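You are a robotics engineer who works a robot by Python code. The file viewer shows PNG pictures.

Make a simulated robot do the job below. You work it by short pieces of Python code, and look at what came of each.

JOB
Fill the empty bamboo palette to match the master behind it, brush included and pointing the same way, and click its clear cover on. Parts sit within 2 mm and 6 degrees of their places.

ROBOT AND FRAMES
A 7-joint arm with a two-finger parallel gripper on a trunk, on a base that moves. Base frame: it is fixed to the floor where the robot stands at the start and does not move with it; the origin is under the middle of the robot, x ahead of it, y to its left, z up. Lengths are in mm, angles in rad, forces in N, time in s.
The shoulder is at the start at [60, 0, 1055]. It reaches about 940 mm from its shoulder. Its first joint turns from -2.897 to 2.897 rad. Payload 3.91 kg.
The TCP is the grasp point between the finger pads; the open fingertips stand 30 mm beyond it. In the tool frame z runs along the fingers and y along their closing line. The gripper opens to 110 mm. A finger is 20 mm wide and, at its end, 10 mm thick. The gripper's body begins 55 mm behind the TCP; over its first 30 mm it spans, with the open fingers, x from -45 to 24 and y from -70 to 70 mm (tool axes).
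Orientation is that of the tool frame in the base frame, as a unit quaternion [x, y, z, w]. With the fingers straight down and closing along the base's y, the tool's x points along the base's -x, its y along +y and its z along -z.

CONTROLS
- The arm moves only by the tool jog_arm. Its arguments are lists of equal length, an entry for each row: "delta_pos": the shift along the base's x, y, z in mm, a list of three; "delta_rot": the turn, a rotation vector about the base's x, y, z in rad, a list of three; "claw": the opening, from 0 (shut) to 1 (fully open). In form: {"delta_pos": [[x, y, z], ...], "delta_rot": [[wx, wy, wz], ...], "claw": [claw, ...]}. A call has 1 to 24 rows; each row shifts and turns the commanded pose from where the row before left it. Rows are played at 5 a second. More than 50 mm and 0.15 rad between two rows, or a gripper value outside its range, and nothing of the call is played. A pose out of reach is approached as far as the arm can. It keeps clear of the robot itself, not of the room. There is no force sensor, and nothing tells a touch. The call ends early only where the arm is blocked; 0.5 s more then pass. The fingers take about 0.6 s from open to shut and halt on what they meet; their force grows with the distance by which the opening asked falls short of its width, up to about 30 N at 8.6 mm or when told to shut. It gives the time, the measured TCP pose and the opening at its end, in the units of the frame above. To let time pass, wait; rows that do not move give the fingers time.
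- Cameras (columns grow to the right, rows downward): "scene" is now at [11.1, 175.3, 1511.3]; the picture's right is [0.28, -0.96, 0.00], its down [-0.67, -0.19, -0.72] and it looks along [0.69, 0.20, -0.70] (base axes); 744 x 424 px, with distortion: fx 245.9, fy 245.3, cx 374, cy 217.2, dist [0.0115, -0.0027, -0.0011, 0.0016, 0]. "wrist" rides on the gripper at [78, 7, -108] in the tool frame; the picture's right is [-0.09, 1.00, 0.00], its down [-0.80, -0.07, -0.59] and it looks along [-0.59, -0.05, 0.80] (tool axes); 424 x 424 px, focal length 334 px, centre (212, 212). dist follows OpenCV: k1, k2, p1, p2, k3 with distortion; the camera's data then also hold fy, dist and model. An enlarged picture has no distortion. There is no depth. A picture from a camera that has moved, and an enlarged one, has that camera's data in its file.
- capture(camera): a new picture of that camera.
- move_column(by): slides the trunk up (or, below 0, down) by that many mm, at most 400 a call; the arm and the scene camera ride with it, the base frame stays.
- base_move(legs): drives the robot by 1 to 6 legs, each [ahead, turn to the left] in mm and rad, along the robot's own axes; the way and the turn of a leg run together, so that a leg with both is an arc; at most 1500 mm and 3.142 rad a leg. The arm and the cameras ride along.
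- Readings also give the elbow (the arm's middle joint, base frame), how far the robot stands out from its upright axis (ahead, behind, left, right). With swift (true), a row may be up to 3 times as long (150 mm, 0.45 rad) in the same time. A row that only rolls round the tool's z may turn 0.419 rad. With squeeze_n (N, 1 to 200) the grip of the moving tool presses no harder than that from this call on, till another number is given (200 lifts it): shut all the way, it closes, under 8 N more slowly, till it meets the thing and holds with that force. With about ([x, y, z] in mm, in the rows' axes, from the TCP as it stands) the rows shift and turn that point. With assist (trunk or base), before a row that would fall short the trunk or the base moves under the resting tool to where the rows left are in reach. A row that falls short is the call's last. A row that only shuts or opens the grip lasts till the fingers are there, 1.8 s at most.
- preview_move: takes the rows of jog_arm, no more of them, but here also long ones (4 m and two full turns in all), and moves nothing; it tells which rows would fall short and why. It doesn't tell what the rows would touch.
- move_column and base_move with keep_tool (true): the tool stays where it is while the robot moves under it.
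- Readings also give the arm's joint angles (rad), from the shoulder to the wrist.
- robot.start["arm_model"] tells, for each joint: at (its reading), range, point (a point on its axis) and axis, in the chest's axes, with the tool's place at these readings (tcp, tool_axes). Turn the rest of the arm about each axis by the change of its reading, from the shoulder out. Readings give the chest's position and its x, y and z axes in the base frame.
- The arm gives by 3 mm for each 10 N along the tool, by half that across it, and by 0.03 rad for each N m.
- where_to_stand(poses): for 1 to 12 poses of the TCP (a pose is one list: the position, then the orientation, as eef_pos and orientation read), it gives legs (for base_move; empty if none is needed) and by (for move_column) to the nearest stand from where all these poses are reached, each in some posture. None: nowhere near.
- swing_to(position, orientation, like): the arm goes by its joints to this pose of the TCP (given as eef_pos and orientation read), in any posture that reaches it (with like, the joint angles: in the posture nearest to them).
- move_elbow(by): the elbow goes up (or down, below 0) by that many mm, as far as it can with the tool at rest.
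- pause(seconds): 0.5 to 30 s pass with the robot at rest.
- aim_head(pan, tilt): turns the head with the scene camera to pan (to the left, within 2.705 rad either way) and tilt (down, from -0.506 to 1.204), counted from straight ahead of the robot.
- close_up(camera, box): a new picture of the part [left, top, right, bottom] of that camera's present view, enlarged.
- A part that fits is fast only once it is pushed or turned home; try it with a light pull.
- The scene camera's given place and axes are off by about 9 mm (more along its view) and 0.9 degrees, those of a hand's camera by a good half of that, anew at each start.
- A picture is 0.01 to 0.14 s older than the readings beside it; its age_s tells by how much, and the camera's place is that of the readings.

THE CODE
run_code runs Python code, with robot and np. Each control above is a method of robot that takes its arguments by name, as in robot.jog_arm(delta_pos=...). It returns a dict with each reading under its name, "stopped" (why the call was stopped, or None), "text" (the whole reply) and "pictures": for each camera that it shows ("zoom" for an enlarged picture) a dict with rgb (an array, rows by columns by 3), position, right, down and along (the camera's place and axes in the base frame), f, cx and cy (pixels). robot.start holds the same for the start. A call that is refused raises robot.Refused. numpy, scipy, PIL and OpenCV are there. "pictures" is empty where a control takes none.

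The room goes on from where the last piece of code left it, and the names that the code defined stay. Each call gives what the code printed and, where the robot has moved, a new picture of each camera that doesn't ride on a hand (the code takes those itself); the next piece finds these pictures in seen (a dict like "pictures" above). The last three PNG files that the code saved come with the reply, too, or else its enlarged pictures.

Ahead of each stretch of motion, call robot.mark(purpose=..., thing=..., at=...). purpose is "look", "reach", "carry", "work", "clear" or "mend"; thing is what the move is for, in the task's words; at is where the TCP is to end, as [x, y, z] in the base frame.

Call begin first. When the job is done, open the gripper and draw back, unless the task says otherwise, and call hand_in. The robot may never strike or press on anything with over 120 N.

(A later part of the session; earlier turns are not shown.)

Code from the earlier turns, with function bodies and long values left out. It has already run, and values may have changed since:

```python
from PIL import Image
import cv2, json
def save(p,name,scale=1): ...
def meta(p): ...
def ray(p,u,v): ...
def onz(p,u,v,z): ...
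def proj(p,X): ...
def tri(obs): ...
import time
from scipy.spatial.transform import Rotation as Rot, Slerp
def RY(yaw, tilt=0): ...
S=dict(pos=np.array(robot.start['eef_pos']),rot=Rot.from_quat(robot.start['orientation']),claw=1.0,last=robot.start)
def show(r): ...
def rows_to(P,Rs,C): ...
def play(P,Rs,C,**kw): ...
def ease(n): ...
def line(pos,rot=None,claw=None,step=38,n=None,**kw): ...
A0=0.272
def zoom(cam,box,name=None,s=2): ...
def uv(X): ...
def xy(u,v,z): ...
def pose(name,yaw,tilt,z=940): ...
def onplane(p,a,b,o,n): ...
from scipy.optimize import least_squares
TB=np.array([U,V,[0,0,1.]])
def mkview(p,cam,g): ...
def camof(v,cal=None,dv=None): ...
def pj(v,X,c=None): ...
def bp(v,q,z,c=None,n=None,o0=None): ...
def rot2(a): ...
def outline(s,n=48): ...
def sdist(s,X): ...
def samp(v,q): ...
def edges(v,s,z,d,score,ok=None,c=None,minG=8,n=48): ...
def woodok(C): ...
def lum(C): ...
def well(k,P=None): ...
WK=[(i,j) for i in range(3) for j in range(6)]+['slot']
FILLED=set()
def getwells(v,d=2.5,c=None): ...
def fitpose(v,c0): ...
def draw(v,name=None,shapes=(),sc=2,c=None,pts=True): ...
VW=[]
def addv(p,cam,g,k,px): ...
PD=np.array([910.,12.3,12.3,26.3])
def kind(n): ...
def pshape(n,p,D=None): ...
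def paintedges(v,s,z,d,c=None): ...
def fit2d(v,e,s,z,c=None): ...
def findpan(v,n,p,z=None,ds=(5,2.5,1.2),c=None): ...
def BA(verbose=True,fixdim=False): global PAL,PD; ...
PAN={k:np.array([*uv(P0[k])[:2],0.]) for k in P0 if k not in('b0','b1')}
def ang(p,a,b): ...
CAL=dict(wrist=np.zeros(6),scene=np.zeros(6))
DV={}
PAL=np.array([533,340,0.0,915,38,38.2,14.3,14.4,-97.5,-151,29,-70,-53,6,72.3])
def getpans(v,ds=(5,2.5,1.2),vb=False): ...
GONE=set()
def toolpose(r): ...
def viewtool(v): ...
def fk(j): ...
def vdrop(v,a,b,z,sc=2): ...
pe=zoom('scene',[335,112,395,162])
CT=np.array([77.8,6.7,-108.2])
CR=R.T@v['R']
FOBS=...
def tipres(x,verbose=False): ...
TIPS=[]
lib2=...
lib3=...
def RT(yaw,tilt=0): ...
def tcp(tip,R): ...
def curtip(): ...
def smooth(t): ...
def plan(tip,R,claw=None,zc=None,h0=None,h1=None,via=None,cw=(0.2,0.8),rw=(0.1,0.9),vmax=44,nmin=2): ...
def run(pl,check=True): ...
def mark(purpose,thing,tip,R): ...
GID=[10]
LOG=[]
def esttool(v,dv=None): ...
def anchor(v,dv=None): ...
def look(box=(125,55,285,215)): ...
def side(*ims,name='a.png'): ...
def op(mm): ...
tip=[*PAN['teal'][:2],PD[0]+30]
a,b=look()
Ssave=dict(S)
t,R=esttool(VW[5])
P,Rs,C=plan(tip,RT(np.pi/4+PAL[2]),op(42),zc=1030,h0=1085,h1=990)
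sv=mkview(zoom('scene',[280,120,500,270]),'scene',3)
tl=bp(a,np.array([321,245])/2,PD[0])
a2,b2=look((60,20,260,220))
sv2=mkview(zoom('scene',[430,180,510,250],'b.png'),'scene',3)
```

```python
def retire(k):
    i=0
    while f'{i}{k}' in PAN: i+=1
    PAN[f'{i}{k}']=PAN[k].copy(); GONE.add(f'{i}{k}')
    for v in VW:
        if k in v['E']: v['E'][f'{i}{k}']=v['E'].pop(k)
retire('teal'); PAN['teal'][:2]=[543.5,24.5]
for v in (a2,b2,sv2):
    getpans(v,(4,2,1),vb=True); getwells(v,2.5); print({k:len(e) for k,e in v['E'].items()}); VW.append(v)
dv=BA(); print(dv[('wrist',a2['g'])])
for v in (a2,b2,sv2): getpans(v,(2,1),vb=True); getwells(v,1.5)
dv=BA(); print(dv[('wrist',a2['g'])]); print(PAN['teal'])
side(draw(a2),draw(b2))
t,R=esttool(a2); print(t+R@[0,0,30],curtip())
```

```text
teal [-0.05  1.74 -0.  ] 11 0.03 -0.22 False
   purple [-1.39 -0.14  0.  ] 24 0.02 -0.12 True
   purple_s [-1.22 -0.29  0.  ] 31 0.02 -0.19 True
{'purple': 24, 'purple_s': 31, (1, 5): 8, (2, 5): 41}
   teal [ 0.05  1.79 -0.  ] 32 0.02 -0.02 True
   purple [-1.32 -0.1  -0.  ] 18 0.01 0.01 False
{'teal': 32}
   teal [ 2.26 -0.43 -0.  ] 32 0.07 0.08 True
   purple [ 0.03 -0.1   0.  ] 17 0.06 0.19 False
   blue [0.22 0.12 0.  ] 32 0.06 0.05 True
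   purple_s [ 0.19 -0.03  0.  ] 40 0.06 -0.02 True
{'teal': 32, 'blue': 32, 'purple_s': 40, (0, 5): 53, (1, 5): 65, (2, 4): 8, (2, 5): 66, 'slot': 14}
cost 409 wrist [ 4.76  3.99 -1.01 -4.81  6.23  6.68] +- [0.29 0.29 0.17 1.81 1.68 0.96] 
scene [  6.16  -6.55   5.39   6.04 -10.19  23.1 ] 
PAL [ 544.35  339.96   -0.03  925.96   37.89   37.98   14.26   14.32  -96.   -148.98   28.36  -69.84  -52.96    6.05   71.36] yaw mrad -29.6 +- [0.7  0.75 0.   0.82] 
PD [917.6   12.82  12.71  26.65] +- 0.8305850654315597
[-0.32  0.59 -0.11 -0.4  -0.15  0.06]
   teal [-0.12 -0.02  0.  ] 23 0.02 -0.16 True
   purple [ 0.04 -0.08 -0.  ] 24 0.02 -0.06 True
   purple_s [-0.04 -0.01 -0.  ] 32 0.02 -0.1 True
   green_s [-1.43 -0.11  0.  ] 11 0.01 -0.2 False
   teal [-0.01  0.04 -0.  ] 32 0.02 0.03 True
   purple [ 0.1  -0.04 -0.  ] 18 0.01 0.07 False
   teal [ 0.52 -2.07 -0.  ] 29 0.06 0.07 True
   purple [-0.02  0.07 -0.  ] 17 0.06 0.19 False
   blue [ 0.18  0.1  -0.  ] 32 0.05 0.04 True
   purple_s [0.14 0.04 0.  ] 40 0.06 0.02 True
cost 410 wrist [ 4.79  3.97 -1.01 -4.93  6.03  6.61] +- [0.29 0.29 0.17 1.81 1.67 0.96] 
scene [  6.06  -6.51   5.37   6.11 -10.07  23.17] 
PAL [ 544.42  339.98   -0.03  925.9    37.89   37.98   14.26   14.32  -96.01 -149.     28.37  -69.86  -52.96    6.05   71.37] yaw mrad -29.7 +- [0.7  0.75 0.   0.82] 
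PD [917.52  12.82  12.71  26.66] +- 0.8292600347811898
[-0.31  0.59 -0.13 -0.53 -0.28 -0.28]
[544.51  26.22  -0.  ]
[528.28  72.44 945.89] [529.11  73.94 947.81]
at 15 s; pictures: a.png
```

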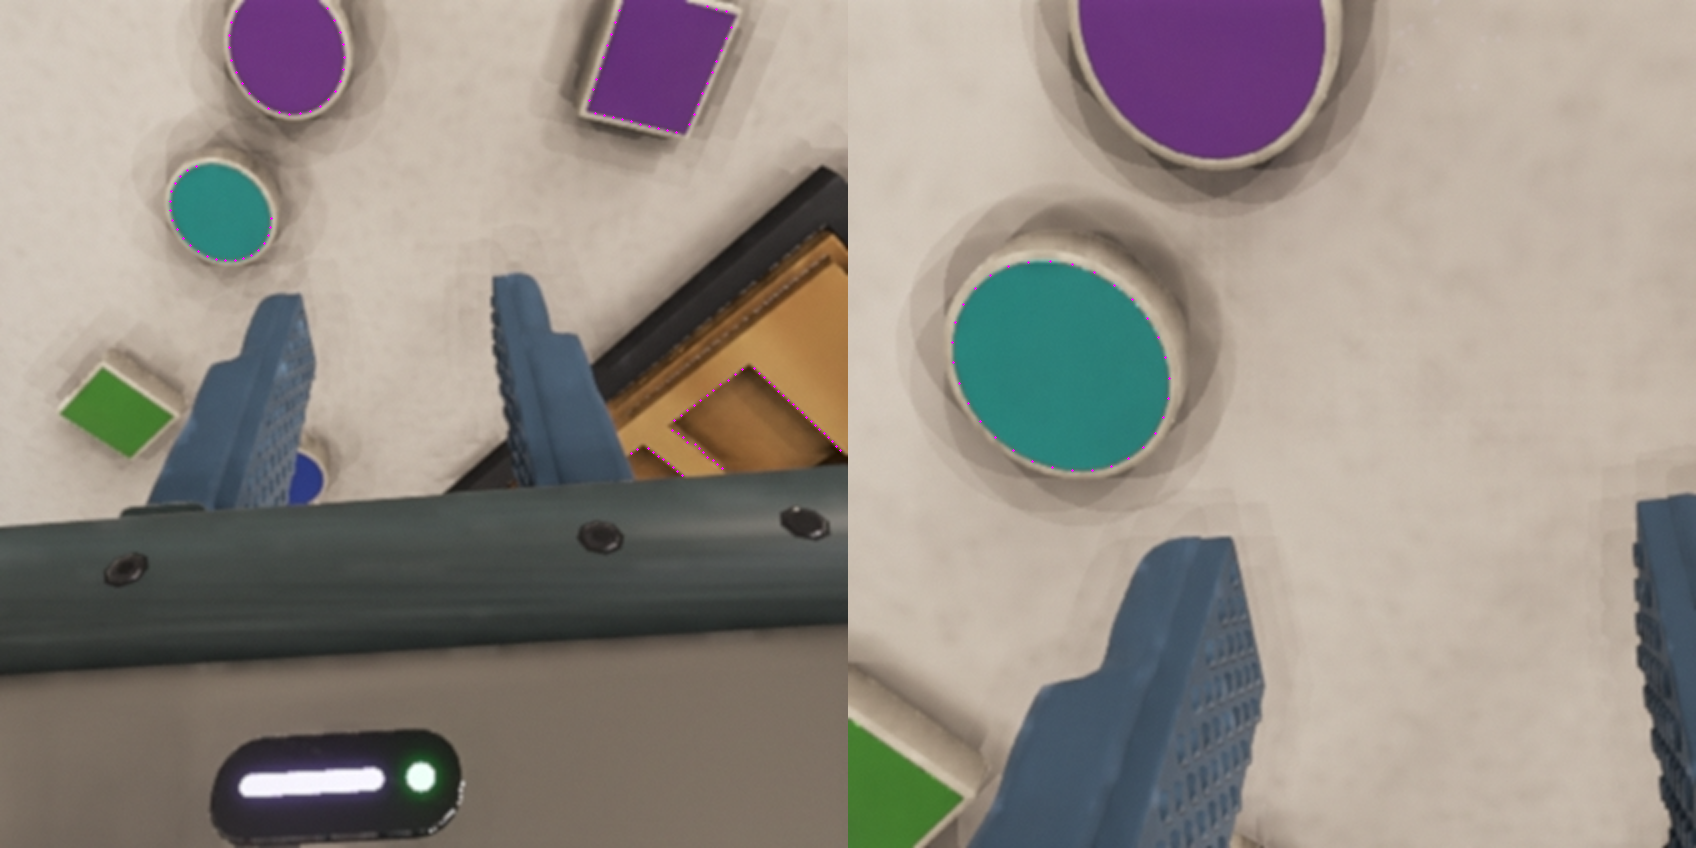

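```python
for v in (a2,b2,sv2): v['E'].pop('teal',None)
for i in range(2):
    time.sleep(0.3)
    b3=mkview(zoom('wrist',(40,20,200,180)),'wrist',a2['g']); r_=findpan(b3,'teal',PAN['teal']); print(r_[0],r_[2:])
sv3=mkview(zoom('scene',[430,180,510,250]),'scene',3); r2=findpan(sv3,'teal',PAN['teal']); print(r2[0])
PAN['teal']=r_[0]; b3['E']['teal']=r_[1]; VW.append(b3)
draw(b3,'a.png')
```

```text
[544.53  26.25  -0.  ] (np.float64(0.024972696685704676), np.float64(0.08297172794484285))
[544.53  26.25  -0.  ] (np.float64(0.0256142768319938), np.float64(0.0823428054644757))
[545.04  24.1   -0.  ]
at 15 s; pictures: a.png
```

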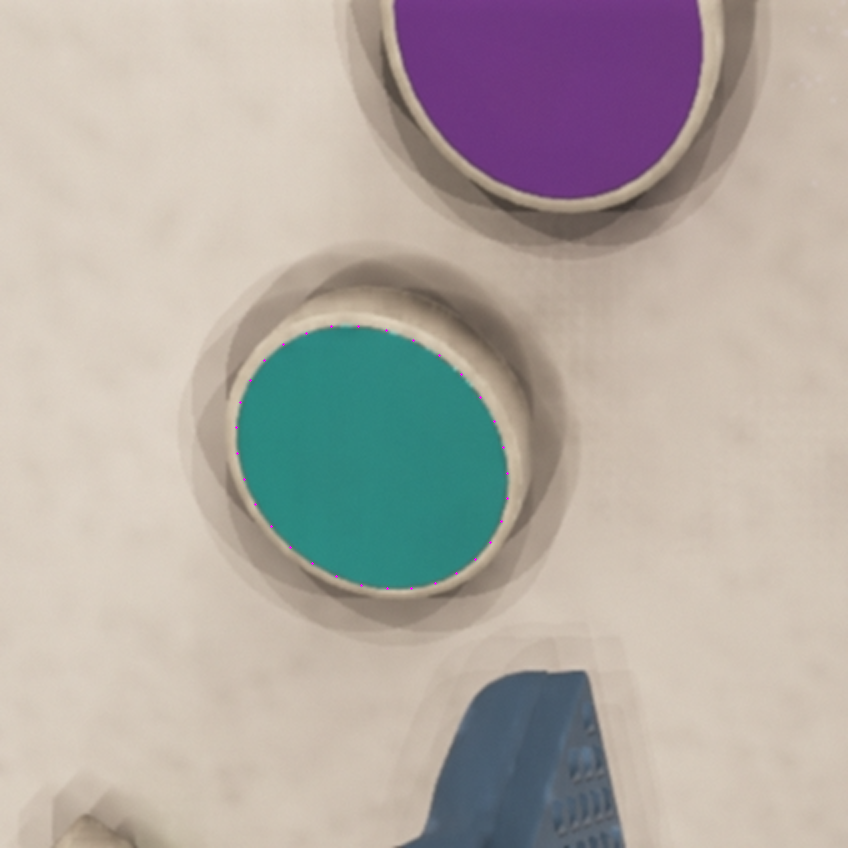

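```python
VW.pop()
r=robot.pause(seconds=0.6); S['last']=r; print(r['eef_pos'],r['clock'])
a3,b3=look((40,20,200,180)); DV[('wrist',a3['g'])]=np.zeros(6)
print(a3['o']-a2['o'])
r_=findpan(b3,'teal',PAN['teal']); print(r_[0],r_[2:])
sv3=mkview(zoom('scene',[430,180,510,250]),'scene',3); r2=findpan(sv3,'teal',PAN['teal']); print(r2[0])
side(draw(a3),draw(b3))
```

```text
[489.9, 212.0, 976.0] 16.1
[0.03 0.1  0.2 ]
Traceback (most recent call last):
  File "code25", line 6, in <module>
    r_=findpan(b3,'teal',PAN['teal']); print(r_[0],r_[2:])
                                             ~~^^^
TypeError: 'NoneType' object is not subscriptable
at 16 s; pictures: scene, 062_zoom.png
```

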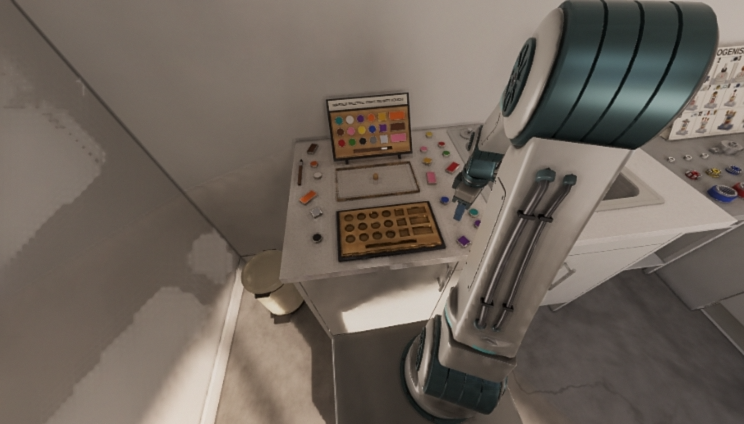

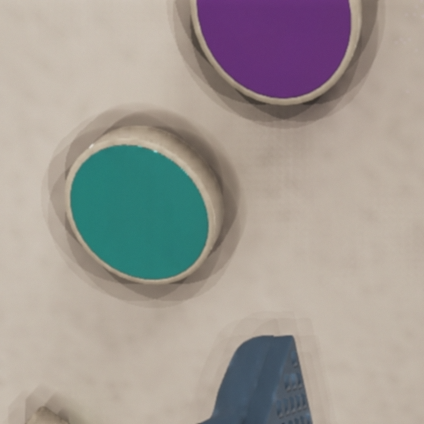

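```python
DV[('wrist',a3['g'])]=DV[('wrist',a2['g'])].copy()
PAN['teal'][:2]=bp(b3,np.array([139,211]),PD[0])[:2]
r_=findpan(b3,'teal',PAN['teal']); print(r_[0],r_[2:])
sv3=mkview(zoom('scene',[430,180,510,250]),'scene',3); r2=findpan(sv3,'teal',r_[0]); print(r2 and r2[0])
side(draw(a3),draw(b3))
```

```text
[547.31  17.78  -0.  ] (np.float64(0.018524741426412916), np.float64(0.09125270437997308))
[546.95  18.12  -0.  ]
at 16 s; pictures: a.png
```

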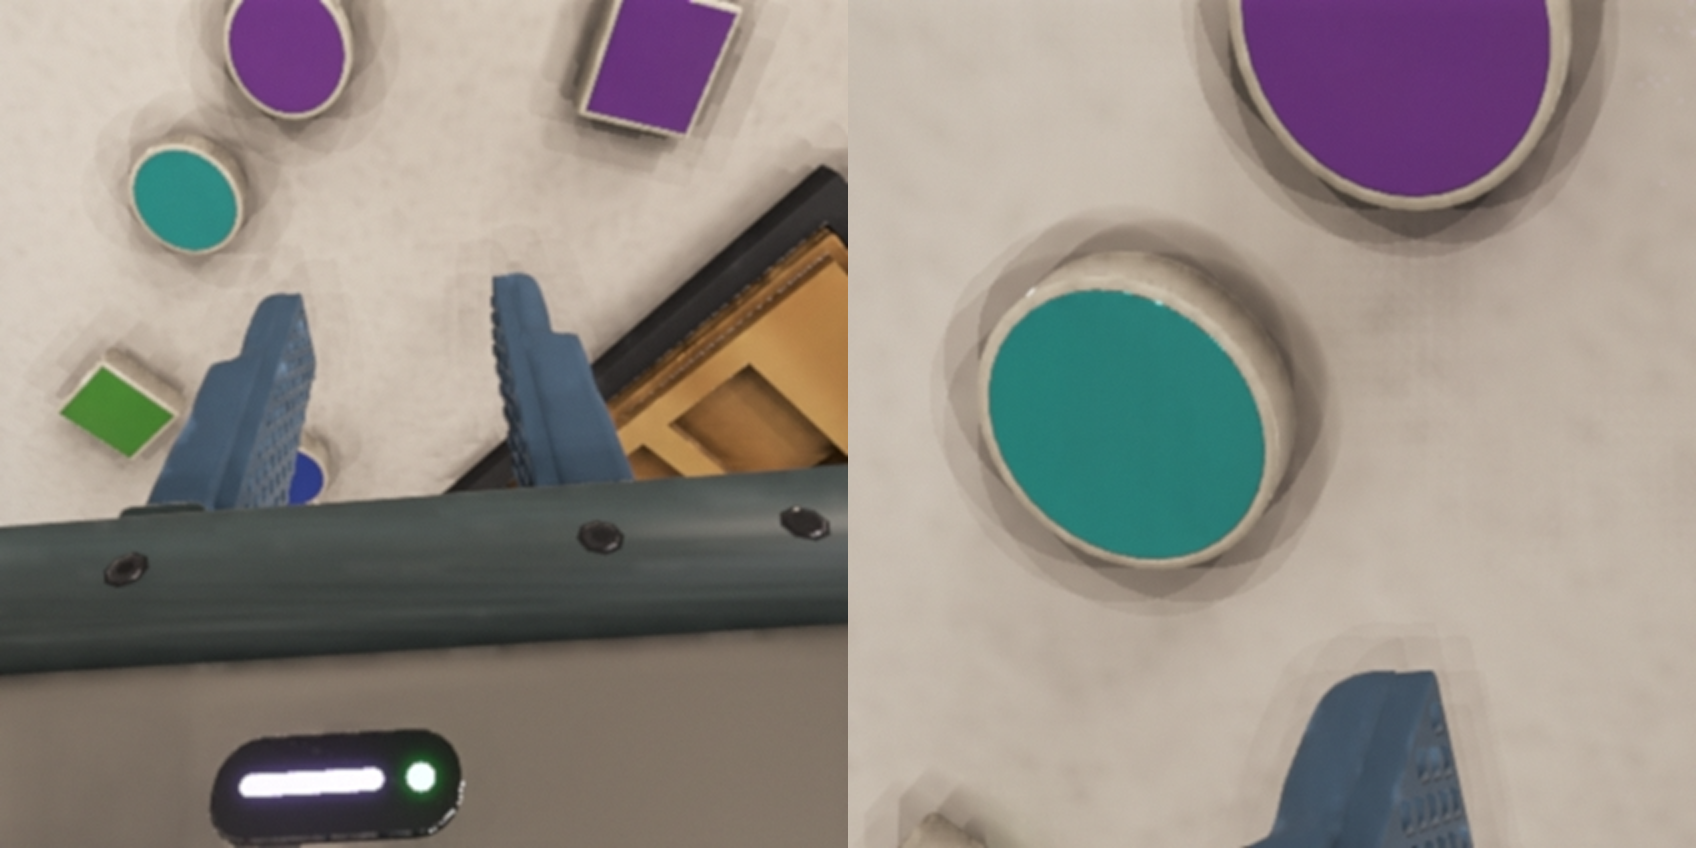

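```python
PAN['teal']=r_[0]; b3['E']['teal']=r_[1]; getpans(a3,(2,1)); getwells(a3,1.5); VW+= [a3,b3]
anchor(a3)
R=RT(np.pi/4+PAL[2]); tip=[*PAN['teal'][:2],PD[0]+8]
mark('reach','teal round pan',[*tip[:2],PD[0]-4.5],R)
run(plan(tip,R,op(42),zc=945,h0=946,h1=938,vmax=25))
a,b=look()
r_=findpan(b,'teal',PAN['teal']); print(r_[0]-PAN['teal'],r_[2:]); b['E']['teal']=r_[1]
t,Rr=esttool(a); print(t+Rr@[0,0,30]-curtip())
side(draw(a,None,[(pshape(k,PAN[k]),PD[0]) for k in PAN if k not in GONE]),draw(b))
```

```text
seen-commanded: tip [-0.77 -1.43 -1.72] rot [ 0.06 -5.35 -0.03]
t 17.2 pos [523.4, 165.4, 957.1] err [0.99 1.23 1.58] rerr(mrad) [0.76 2.72 0.68] open 42.3 stop None j [0.522, 0.398, -0.03, 1.99, 0.019, 0.757, -1.316] chest [32.3, 268.5, 1054.5]
[-1.21  1.9  -0.  ] (np.float64(0.022275435185706627), np.float64(0.0881686496143034))
[-1.08  0.76  0.62]
at 17 s; pictures: scene, a.png
```

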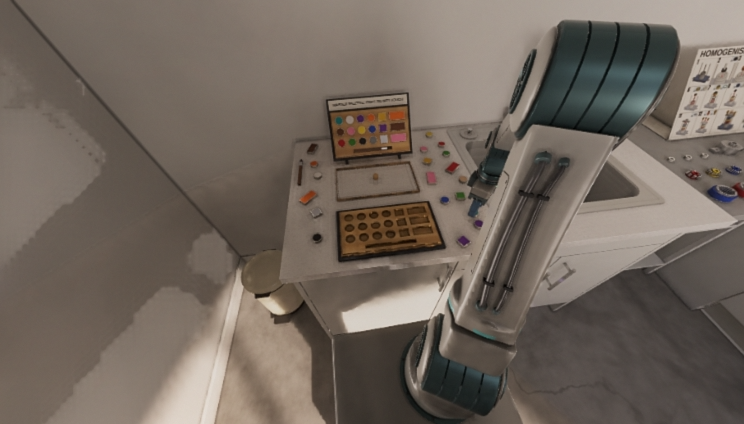

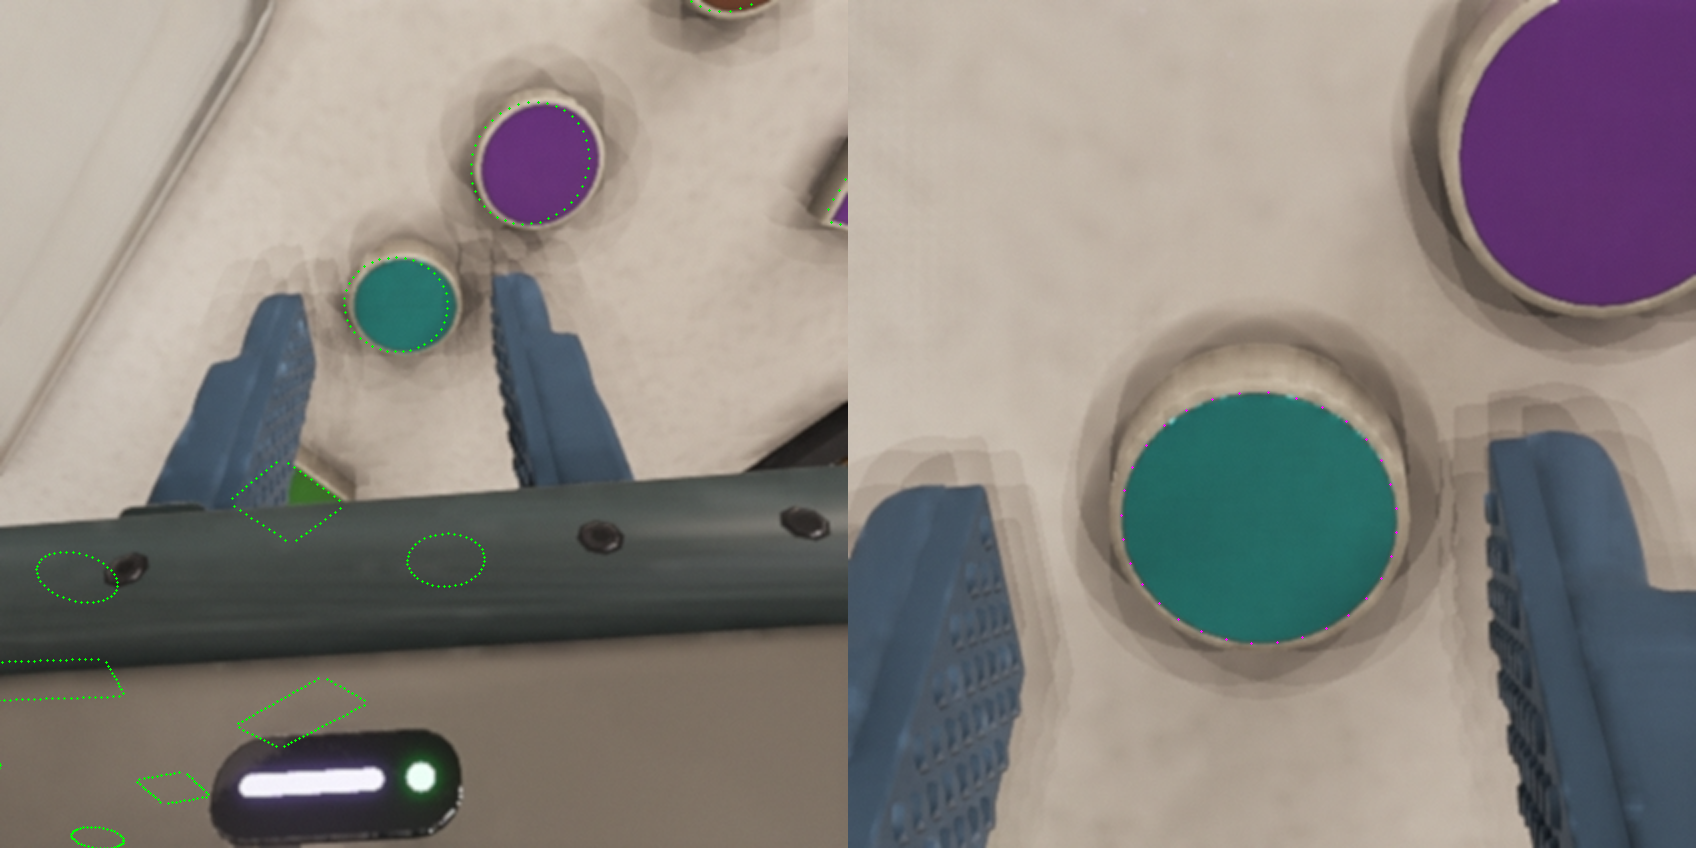

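```python
vm=mkview(pe,'scene',3)
cs=np.array([[303,146],[486,129],[667,113],[847,97],[327,337],[508,320],[687,303],[866,286],[349,524],[528,507],[707,490],[884,473]])/2-0.25
ob=np.array([[j*38,i*38] for i in range(3) for j in range(4)],float)
H,_=cv2.findHomography(ob,cs)
def hp(P): Q=np.c_[P,np.ones(len(P))]@H.T; return Q[:,:2]/Q[:,2:]
rr=np.arange(12,15.6,0.2); t=np.linspace(0,2*np.pi,60,endpoint=False)
print(rr)
for k in (2,4,7,10):
    print([int(samp(vm,hp(ob[k]+r*np.c_[np.cos(t),np.sin(t)])).mean()) for r in rr])
# own picture: radial profile across the closing line
c=np.r_[r_[0][:2],PD[0]]; yv=Rr[:,1]; rr=np.arange(12.4,14.6,0.1); print(rr)
for sg in(-1,1): print(samp(b,pj(b,c+sg*rr[:,None]*yv))[:,0].astype(int).tolist())
bb=zoom('wrist',[165,112,240,187],'a.png')
```

```text
[12.  12.2 12.4 12.6 12.8 13.  13.2 13.4 13.6 13.8 14.  14.2 14.4 14.6 14.8 15.  15.2 15.4]
[74, 75, 80, 91, 108, 125, 139, 145, 140, 127, 109, 92, 80, 77, 79, 84, 89, 92]
[53, 56, 64, 78, 96, 116, 131, 137, 132, 119, 102, 86, 76, 73, 75, 79, 83, 85]
[74, 75, 81, 93, 111, 129, 144, 149, 144, 131, 114, 98, 88, 86, 89, 94, 99, 103]
[32, 36, 46, 64, 87, 111, 130, 137, 133, 119, 102, 87, 78, 76, 80, 85, 89, 92]
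[12.4 12.5 12.6 12.7 12.8 12.9 13.  13.1 13.2 13.3 13.4 13.5 13.6 13.7 13.8 13.9 14.  14.1 14.2 14.3 14.4 14.5]
[39, 42, 52, 63, 81, 100, 118, 133, 140, 144, 142, 140, 136, 132, 129, 125, 121, 119, 116, 115, 114, 114]
[44, 49, 61, 75, 94, 113, 131, 145, 153, 159, 161, 161, 161, 157, 153, 144, 135, 126, 118, 114, 111, 111]
at 17 s; pictures: a.png
```

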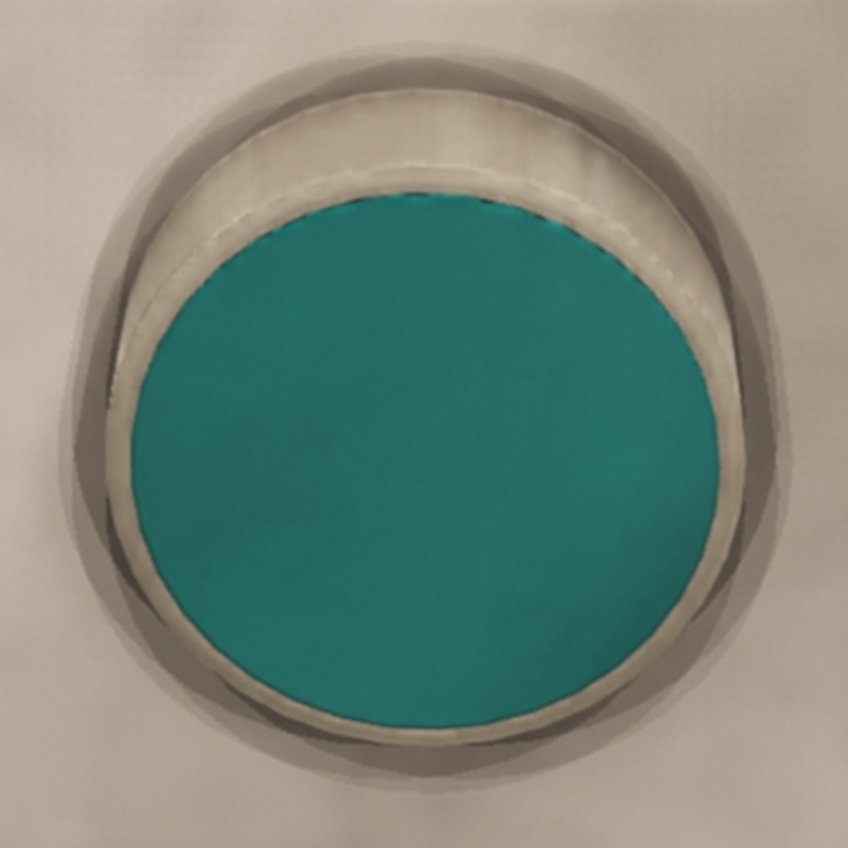

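```python
lib4=r'''
RZ=dict(o=0.07,s=0.09,r=0.09)  # paint outline seen in sharp pictures vs the map's
def solve(vs,sp=1.2,sr=2.5,d0=None):
    g=('wrist',vs[0]['g'])
    def f(x):
        out=[x[:3]/sp,x[3:]/sr]
        for v in vs:
            c=camof(v,None,{g:x})
            for k,e in v['E'].items():
                if k in PAN: s,z=pshape(k,PAN[k]),PD[0]; off=RZ[kind(k)] if v['f']>500 else -0.1
                elif k in WK: s,z,off=well(k),PAL[3],0
                else: continue
                X=bp(v,e,z,c); out.append((sdist(s,X)-off)/(np.linalg.norm(X[0]-c[0])*(0.0004+0.6/v['f'])))
        return np.concatenate(out)
    r=least_squares(f,DV.get(g,np.zeros(6)),loss='soft_l1'); DV[g]=r.x; return r.x
def grip(mm,n=1):
    return play([S['pos']]*n,[S['rot']]*n,[op(mm)]*n)
'''
exec(lib4)
getpans(a,(4,2,1)); print(solve([a,b])); VW+=[a,b]
anchor(a)
r_=findpan(b,'teal',PAN['teal']); print(r_[0]-PAN['teal'],r_[2:])
R=RT(np.pi/4+PAL[2]); tip=[*r_[0][:2],PD[0]-4.8]
run(plan(tip,R,op(36),nmin=3))
r=grip(23)
a,b=look((150,100,260,210))
side(draw(a),draw(b))
sv=zoom('scene',[450,190,500,235],'b.png')
```

```text
[-2.   -0.08 -0.08  0.56 -1.47  0.17]
  seen-commanded: tip [ 0.14 -1.11  0.6 ] rot [ 2.03  1.66 -0.9 ]
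[ 0.    0.02 -0.  ] (np.float64(0.022128023160576937), np.float64(0.08369796217636344))
t 18.2 pos [520.2, 168.1, 943.8] err [-2.21  3.91  1.08] rerr(mrad) [-0.98  1.74  0.68] open 36.3 stop None j [0.518, 0.417, -0.028, 2.007, 0.019, 0.719, -1.311] chest [32.2, 268.5, 1054.4]
t 19.0 pos [520.4, 168.6, 943.9] err [-2.01  4.41  1.18] rerr(mrad) [-3.71  2.5   0.68] open 26.7 stop None j [0.511, 0.415, -0.031, 2.009, 0.012, 0.716, -1.302] chest [32.2, 268.6, 1054.4]
at 19 s; pictures: scene, a.png, b.png
```

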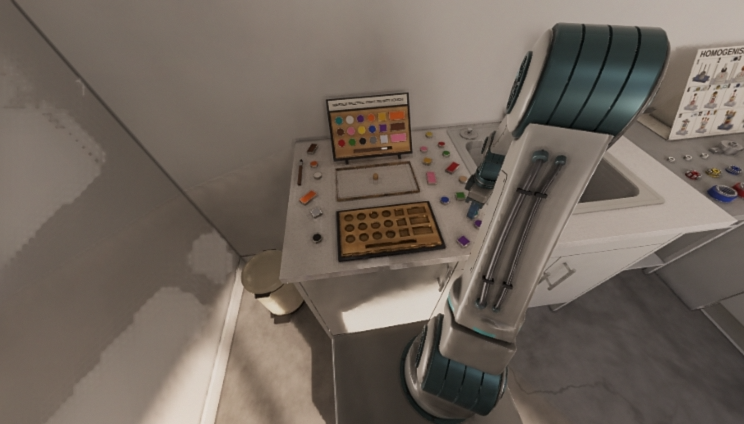

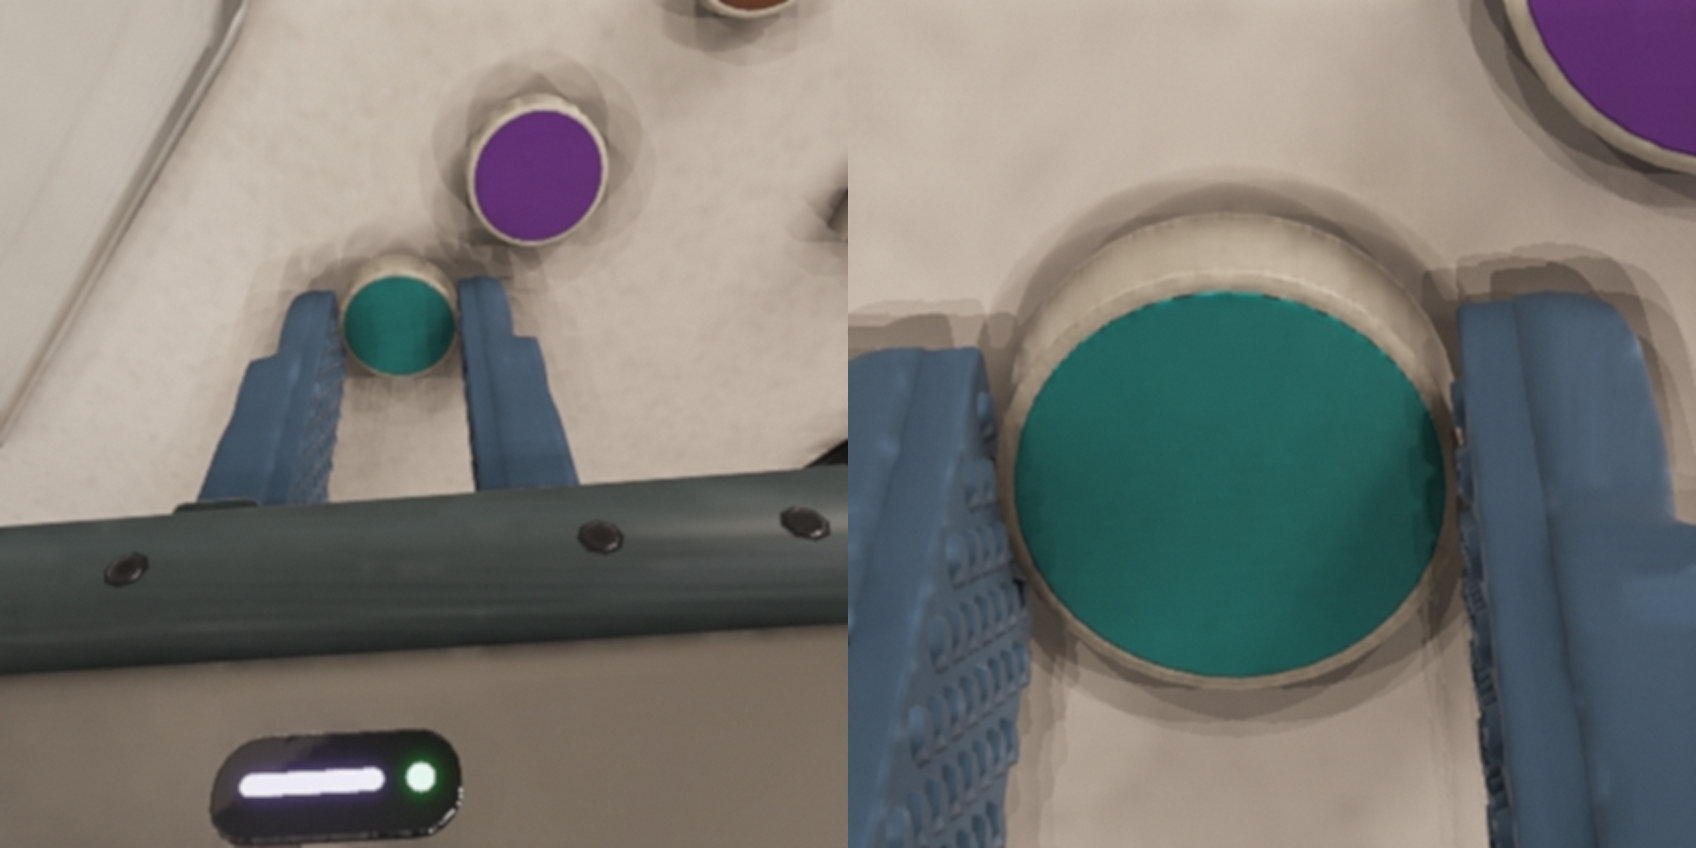

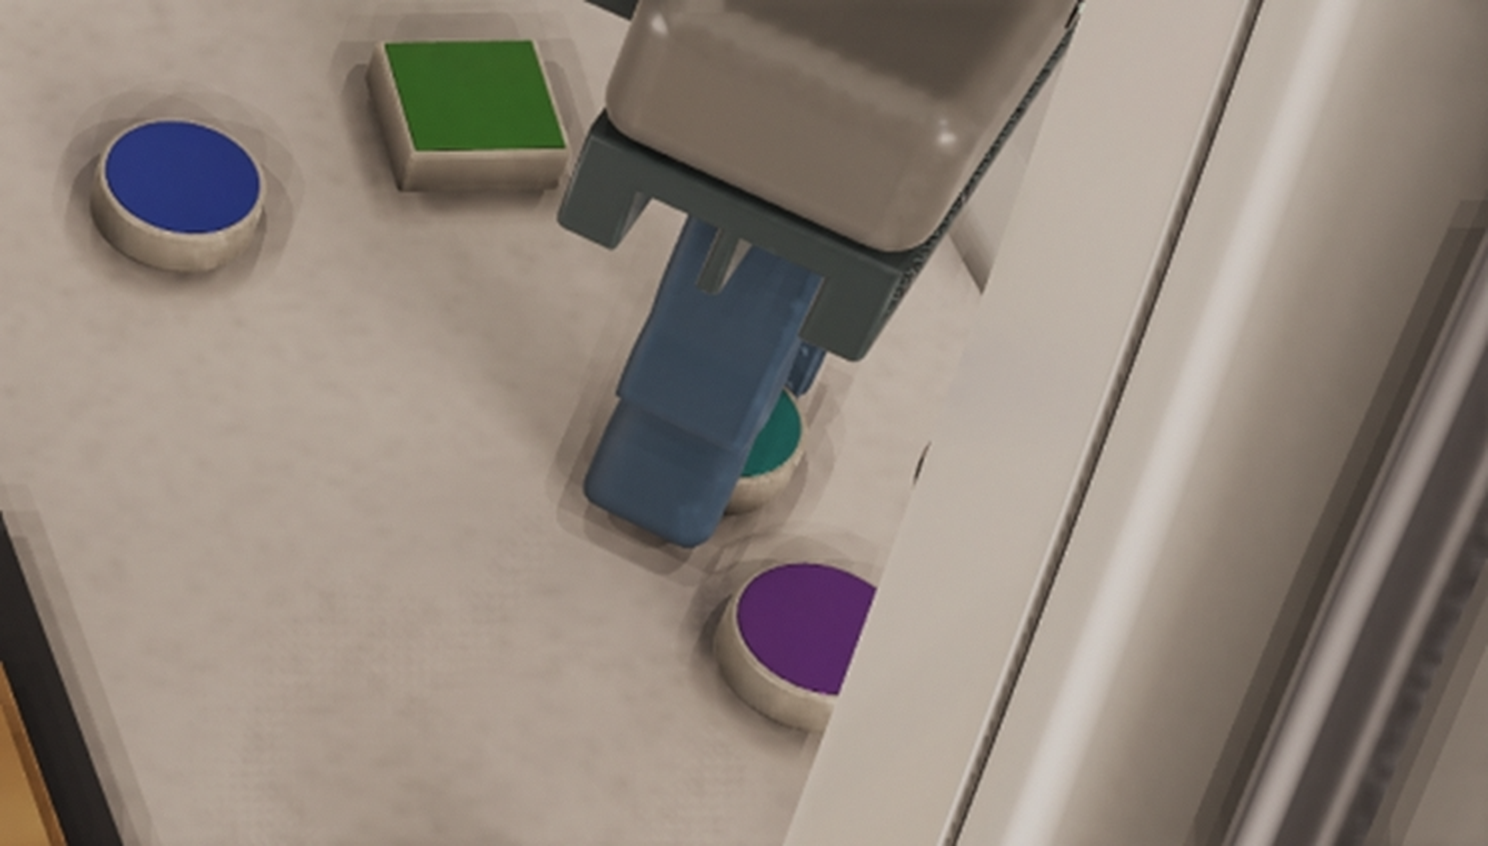

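```python
lib5=r'''
PR=dict(o=(12.88,12.88,1),s=(12.82,12.82,0),r=(26.82,12.82,0)); PH=8.8
def toolcam(tilt):
    """camera pose in a level frame with its origin at the fingertips"""
    R=RY(0,tilt).as_matrix(); c=CAL['wrist']
    return R@(CT-[0,0,30]+CR@c[:3]), R@CR@Rot.from_rotvec(c[3:]/1000).as_matrix()
def inhand(b,n,g=(0,0,0,4.5),tilt=0,ds=(3.5,1.5,0.8),vb=True):
    c=toolcam(tilt); x=np.array(g,float); pr=PR[kind(n)]
    for d in ds:
        e=paintedges(b,(*x[:3],*pr),x[3],d,c)
        if len(e)<12: print('inhand: few edges',len(e)); return None
        f=lambda y:np.r_[sdist((*y[:3],*pr),bp(b,e,y[3],c)),(y[2]-x[2])*0.01,(y[3]-x[3])*0.01]
        r=least_squares(f,x,loss='soft_l1',f_scale=0.05); x=r.x
    def f2(y):
        M=Rot.from_rotvec([y[4],y[5],0]).as_matrix(); o=np.array([y[0],y[1],y[3]])
        X=(bp(b,e,0,c,M[:,2],o)-o)@M
        return np.r_[sdist((0,0,y[2],*pr),X),(y[2]-x[2])*0.01,y[4:]*0.3]
    r2=least_squares(f2,np.r_[x,0,0],loss='soft_l1',f_scale=0.05)
    if vb: print('  in hand',x.round(3).tolist(),'n',len(e),'res',np.median(abs(r.fun)).round(3),'| free tilt',r2.x[:4],(r2.x[4:]*1000).round(0),np.median(abs(r2.fun)).round(3))
    b['E']['held']=e
    return x
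def tipfor(h,w,yaw,zb):
    """fingertip place that puts the held pan's underside at height zb over well w"""
    return np.r_[np.array(w[:2])-rot2(yaw)@h[:2],zb+PH-h[3]]
def curyaw():
    y=TB@S['rot'].apply([0,1,0]); return np.arctan2(-y[0],y[1])
'''
exec(lib5)
h=inhand(b,'teal'); b['E'].pop('held')
GONE.add('teal')
yaw=np.pi/4+PAL[2]; R=RT(yaw); w=well((0,0))
tip=tipfor(h,w,yaw,PAL[3]+6)
mark('carry','teal round pan',tipfor(h,w,yaw,PAL[3]-3),R)
run(plan(tip,R,zc=965,h0=958,h1=962))
a,b=look((150,100,260,210))
h=inhand(b,'teal',h)
side(draw(a,None,[(well(k),PAL[3]) for k in WK]),draw(b,None,[(well(k),PAL[3]) for k in WK]))
```

```text
in hand [-1.45, -0.049, 0.0, 5.635] n 22 res 0.018 | free tilt [-1.47 -0.05  0.    5.67] [-0.  1.] 0.017
t 22.3 pos [455.4, 544.6, 966.4] err [-1.49  5.19  1.34] rerr(mrad) [-3.71  2.5   0.68] open 26.7 stop None j [-0.188, 0.384, 0.188, 1.986, -0.105, 0.784, -0.314] chest [32.1, 268.6, 1054.5]
  in hand [-1.244, -0.103, 0.0, 5.278] n 21 res 0.023 | free tilt [-0.21 -0.31  0.    3.24] [-15. -34.] 0.038
at 22 s; pictures: scene, a.png
```

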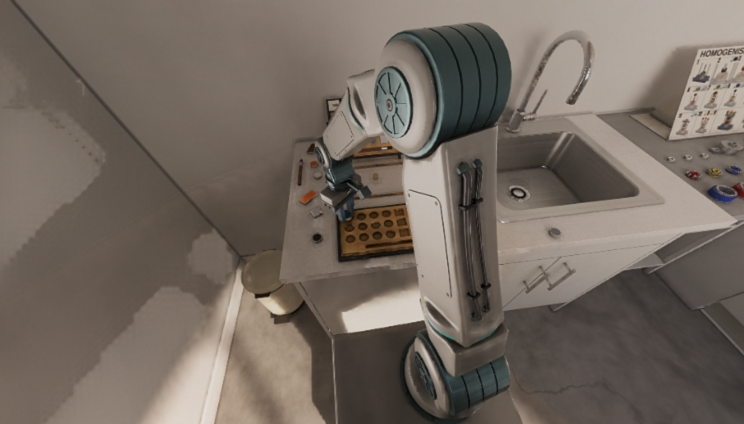

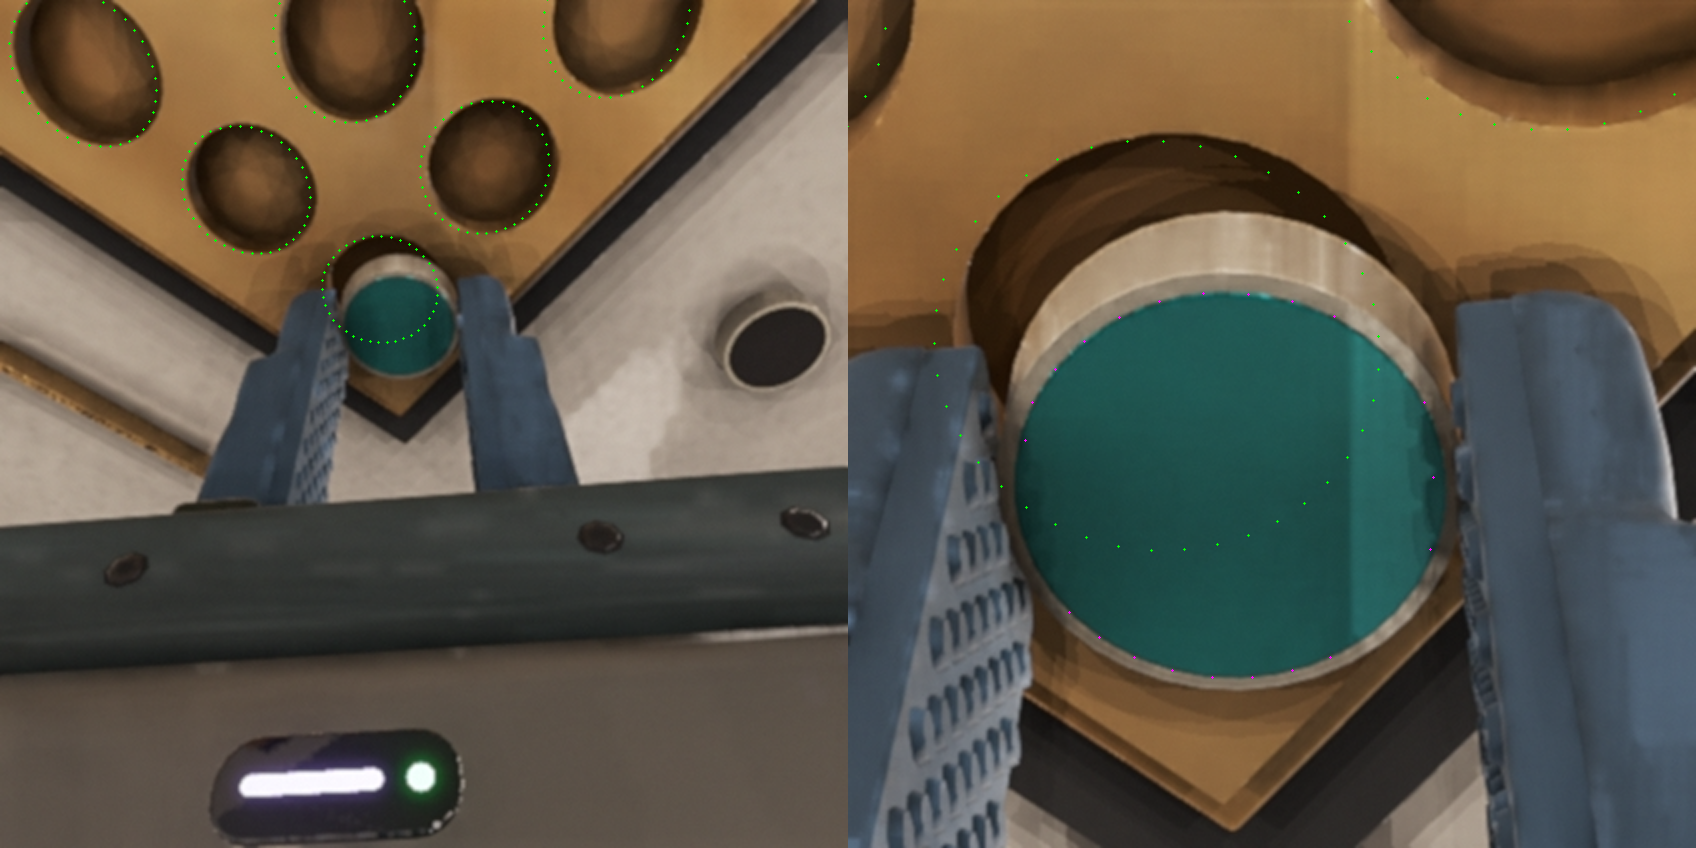

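```python
lib6=r'''
def paintedges(v,s,z,d,c=None):
    q=pj(v,np.array([[s[0]+a,s[1]+b,z] for a in(-5,0,5) for b in(-5,0,5)]),c)
    C=samp(v,q)
    if np.isnan(C).all(): return np.zeros((0,2))
    col=np.nanmedian(C,0); cn=(col+8)/np.linalg.norm(col+8)
    def ok(C):
        m=C[:3].mean(0)+8
        return np.linalg.norm(m/np.linalg.norm(m)-cn)<0.08 and 0.55<np.linalg.norm(m)/np.linalg.norm(col+8)<1.6 and not (C[-1,2]>C[-1,0]*1.25+5)
    return edges(v,s,z,d,lambda C:np.linalg.norm(C-C[:4].mean(0),axis=1),ok,c,minG=10,n=48 if v['f']>700 else 32)
def wellsof(v,d,skip=()):
    for k in WK:
        v['E'].pop(k,None)
        if k in FILLED or k in skip: continue
        s=well(k)
        if (camof(v)[1][:,2]@(np.r_[s[:2],PAL[3]]-camof(v)[0]))<30: continue
        e=edges(v,s,PAL[3],d,lum,woodok,None,minG=14,n=48 if v['f']>500 else 24)
        if len(e)>=5: v['E'][k]=e
def locate(vs,k=None,ds=(4,2,1,0.6)):
    for d in ds:
        for v in vs: wellsof(v,max(d,1.0) if v['f']<500 else d,skip=(k,) if d>1.5 else ())
        x=solve(vs)
    res={}
    for v in vs:
        for kk,e in v['E'].items():
            if kk in WK: res.setdefault(kk,[]).extend(sdist(well(kk),bp(v,e,PAL[3])))
    print('  dv',x,'wells',{kk:(len(r),round(float(np.median(r)),2),round(float(np.median(np.abs(r))),2)) for kk,r in res.items()})
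def panerr(v,h,w,tilt=0):
    """held pan's underside centre minus the well's centre at the palette's top; its yaw error; its lean"""
    t,R=esttool(v); Rl=R@RY(0,tilt).as_matrix().T; tp=t+R@[0,0,30]
    X=tp+Rl@[h[0],h[1],h[3]-PH]
    ya=np.arctan2(Rl[1,0],Rl[0,0])+h[2]-w[2]
    return X-np.r_[w[:2],PAL[3]],(ya+np.pi/4)%(np.pi/2)-np.pi/4,Rl[:2,2]*1000
'''
exec(lib6)
h=inhand(b,'teal',h); b['E'].pop('held')
c1=mkview(zoom('wrist',(80,0,290,210)),'wrist',a['g'])
locate([a,b,c1],(0,0)); print(panerr(a,h,w))
VW+=[a,b,c1]; dv=BA(); print(dv[('wrist',a['g'])])
locate([a,b,c1],(0,0),(1,0.6)); h=inhand(b,'teal',h); b['E'].pop('held'); w=well((0,0)); print(panerr(a,h,w))
side(draw(c1),draw(b))
```

```text
in hand [-1.299, -0.052, 0.0, 5.374] n 47 res 0.026 | free tilt [-1.19 -0.06 -0.    5.16] [-5. -5.] 0.019
  dv [-1.51 -0.36  1.63 -1.07 -1.48  0.49] wells {(0, 0): (48, 0.11, 0.13), (0, 1): (77, 0.07, 0.08), (0, 2): (19, 0.07, 0.07), (1, 0): (84, 0.06, 0.09), (1, 1): (48, 0.08, 0.11), (2, 0): (21, 0.05, 0.06)}
(array([-0.43,  3.87,  6.03]), np.float64(0.7844663164291097), array([2.25, 4.05]))
cost 543 wrist [ 4.52  3.89 -1.05 -5.47  7.62  6.74] +- [0.25 0.26 0.17 1.57 1.43 0.9 ] 
scene [  6.32  -6.52   5.59   5.77 -10.48  22.64] 
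PAL [ 543.41  339.96   -0.03  926.76   37.8    37.9    14.27   14.28  -95.82 -148.7    28.31  -69.7   -52.86    6.03   71.23] yaw mrad -29.0 +- [0.43 0.48 0.   0.48] 
PD [918.33  12.79  12.68  26.59] +- 0.4887749087997474
[-0.83 -0.57  0.68 -0.33 -1.79  0.21]
  dv [-0.81 -0.63  0.68 -0.67 -1.93  0.17] wells {(0, 0): (48, 0.06, 0.08), (0, 1): (77, 0.03, 0.05), (0, 2): (19, 0.02, 0.05), (1, 0): (84, 0.03, 0.07), (1, 1): (48, 0.04, 0.07), (2, 0): (21, -0.01, 0.03)}
  in hand [-1.353, -0.069, -0.0, 5.467] n 47 res 0.023 | free tilt [-1.28 -0.07  0.    5.33] [-6. -3.] 0.018
(array([-0.34,  3.91,  5.84]), np.float64(0.7837135775640431), array([2.22, 4.73]))
at 22 s; pictures: a.png
```

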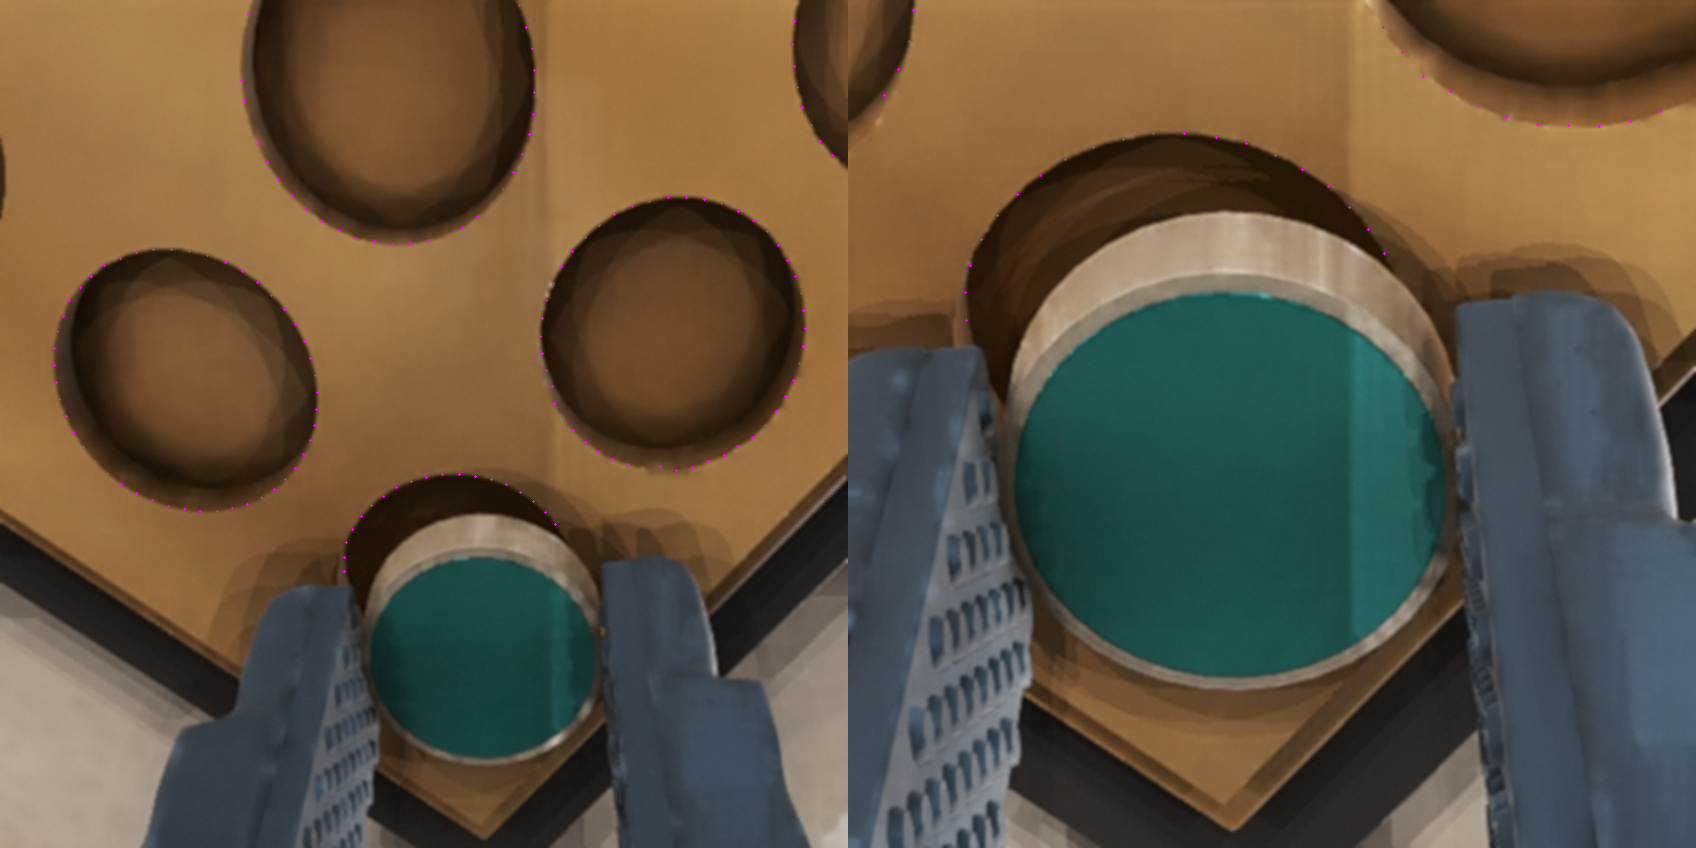

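```python
lib2=lib2.replace("for k in pn: out.append((pa[k]-PAN[k])*0.001)","out.append((P[4:6]-38)/0.01)\n        for k in pn: out.append((pa[k]-PAN[k])*0.001)").replace("[.7,.7,.6,2,2,2]","[1.1,1.1,.9,2,2,2]")
def reBA():
    global paintedges
    keep=paintedges; exec(lib2.replace("PD=np.array([910.,12.3,12.3,26.3])","").replace("TIPS=[]",""),globals()); paintedges=keep
reBA(); dv=BA()
locate([a,b,c1],(0,0),(1,0.6)); h=inhand(b,'teal',h); b['E'].pop('held'); w=well((0,0)); e,_,_=panerr(a,h,w); print(e)
anchor(a)
def look3():
    a,b=look((150,100,260,210)); c=mkview(zoom('wrist',(80,0,290,210)),'wrist',a['g']); return a,b,c
tip=tipfor(h,w,yaw,PAL[3]+1.5); print('move',tip-curtip())
run(plan(tip,RT(yaw),nmin=2))
a,b,c1=look3()
h=inhand(b,'teal',h); b['E'].pop('held')
locate([a,b,c1],(0,0)); print(panerr(a,h,w))
side(draw(c1),draw(b))
```

```text
cost 547 wrist [ 4.74  3.75 -1.05 -6.32  6.37  6.47] +- [0.26 0.26 0.17 1.58 1.5  0.92] 
scene [  5.49  -5.32   3.99   7.37 -10.07  22.95] 
PAL [ 544.03  340.68   -0.03  925.91   37.99   38.01   14.33   14.34  -96.14 -149.21   28.41  -70.    -53.03    6.05   71.45] yaw mrad -29.4 +- [0.53 0.48 0.   0.47] 
PD [917.41  12.85  12.74  26.75] +- 0.4840676635213933
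  dv [-0.62 -0.12  1.36 -1.17 -1.68  0.03] wells {(0, 0): (48, 0.06, 0.09), (0, 1): (77, 0.04, 0.06), (0, 2): (19, -0.01, 0.04), (1, 0): (84, 0.02, 0.08), (1, 1): (48, 0.03, 0.07), (2, 0): (21, 0.03, 0.05)}
  in hand [-1.366, -0.046, 0.0, 5.486] n 47 res 0.026 | free tilt [-1.27 -0.05  0.    5.31] [-7. -4.] 0.017
[-0.65  3.79  6.5 ]
  seen-commanded: tip [-1.01  4.49  0.66] rot [-4.33  1.9  -0.68]
move [ 0.64 -3.8  -4.99]
t 23.1 pos [456.6, 539.9, 961.2] err [ 0.25 -0.08  0.48] rerr(mrad) [ 1.74  0.98 -1.06] open 26.7 stop None j [-0.173, 0.389, 0.19, 1.997, -0.098, 0.764, -0.333] chest [32.2, 268.7, 1054.4]
  in hand [-1.421, -0.072, 0.0, 5.55] n 48 res 0.03 | free tilt [-1.14 -0.11  0.    5.  ] [ -5. -13.] 0.019
  dv [-0.76 -0.77  0.36 -0.5   0.24  0.56] wells {(0, 1): (82, 0.02, 0.06), (0, 2): (32, 0.01, 0.03), (1, 0): (79, 0.01, 0.05), (1, 1): (53, 0.02, 0.09), (2, 0): (14, -0.04, 0.04), (0, 0): (20, 0.12, 0.12)}
(array([-0.02, -1.11,  2.18]), np.float64(-0.7850400426191388), array([ 1.13, -5.36]))
at 23 s; pictures: scene, a.png
```

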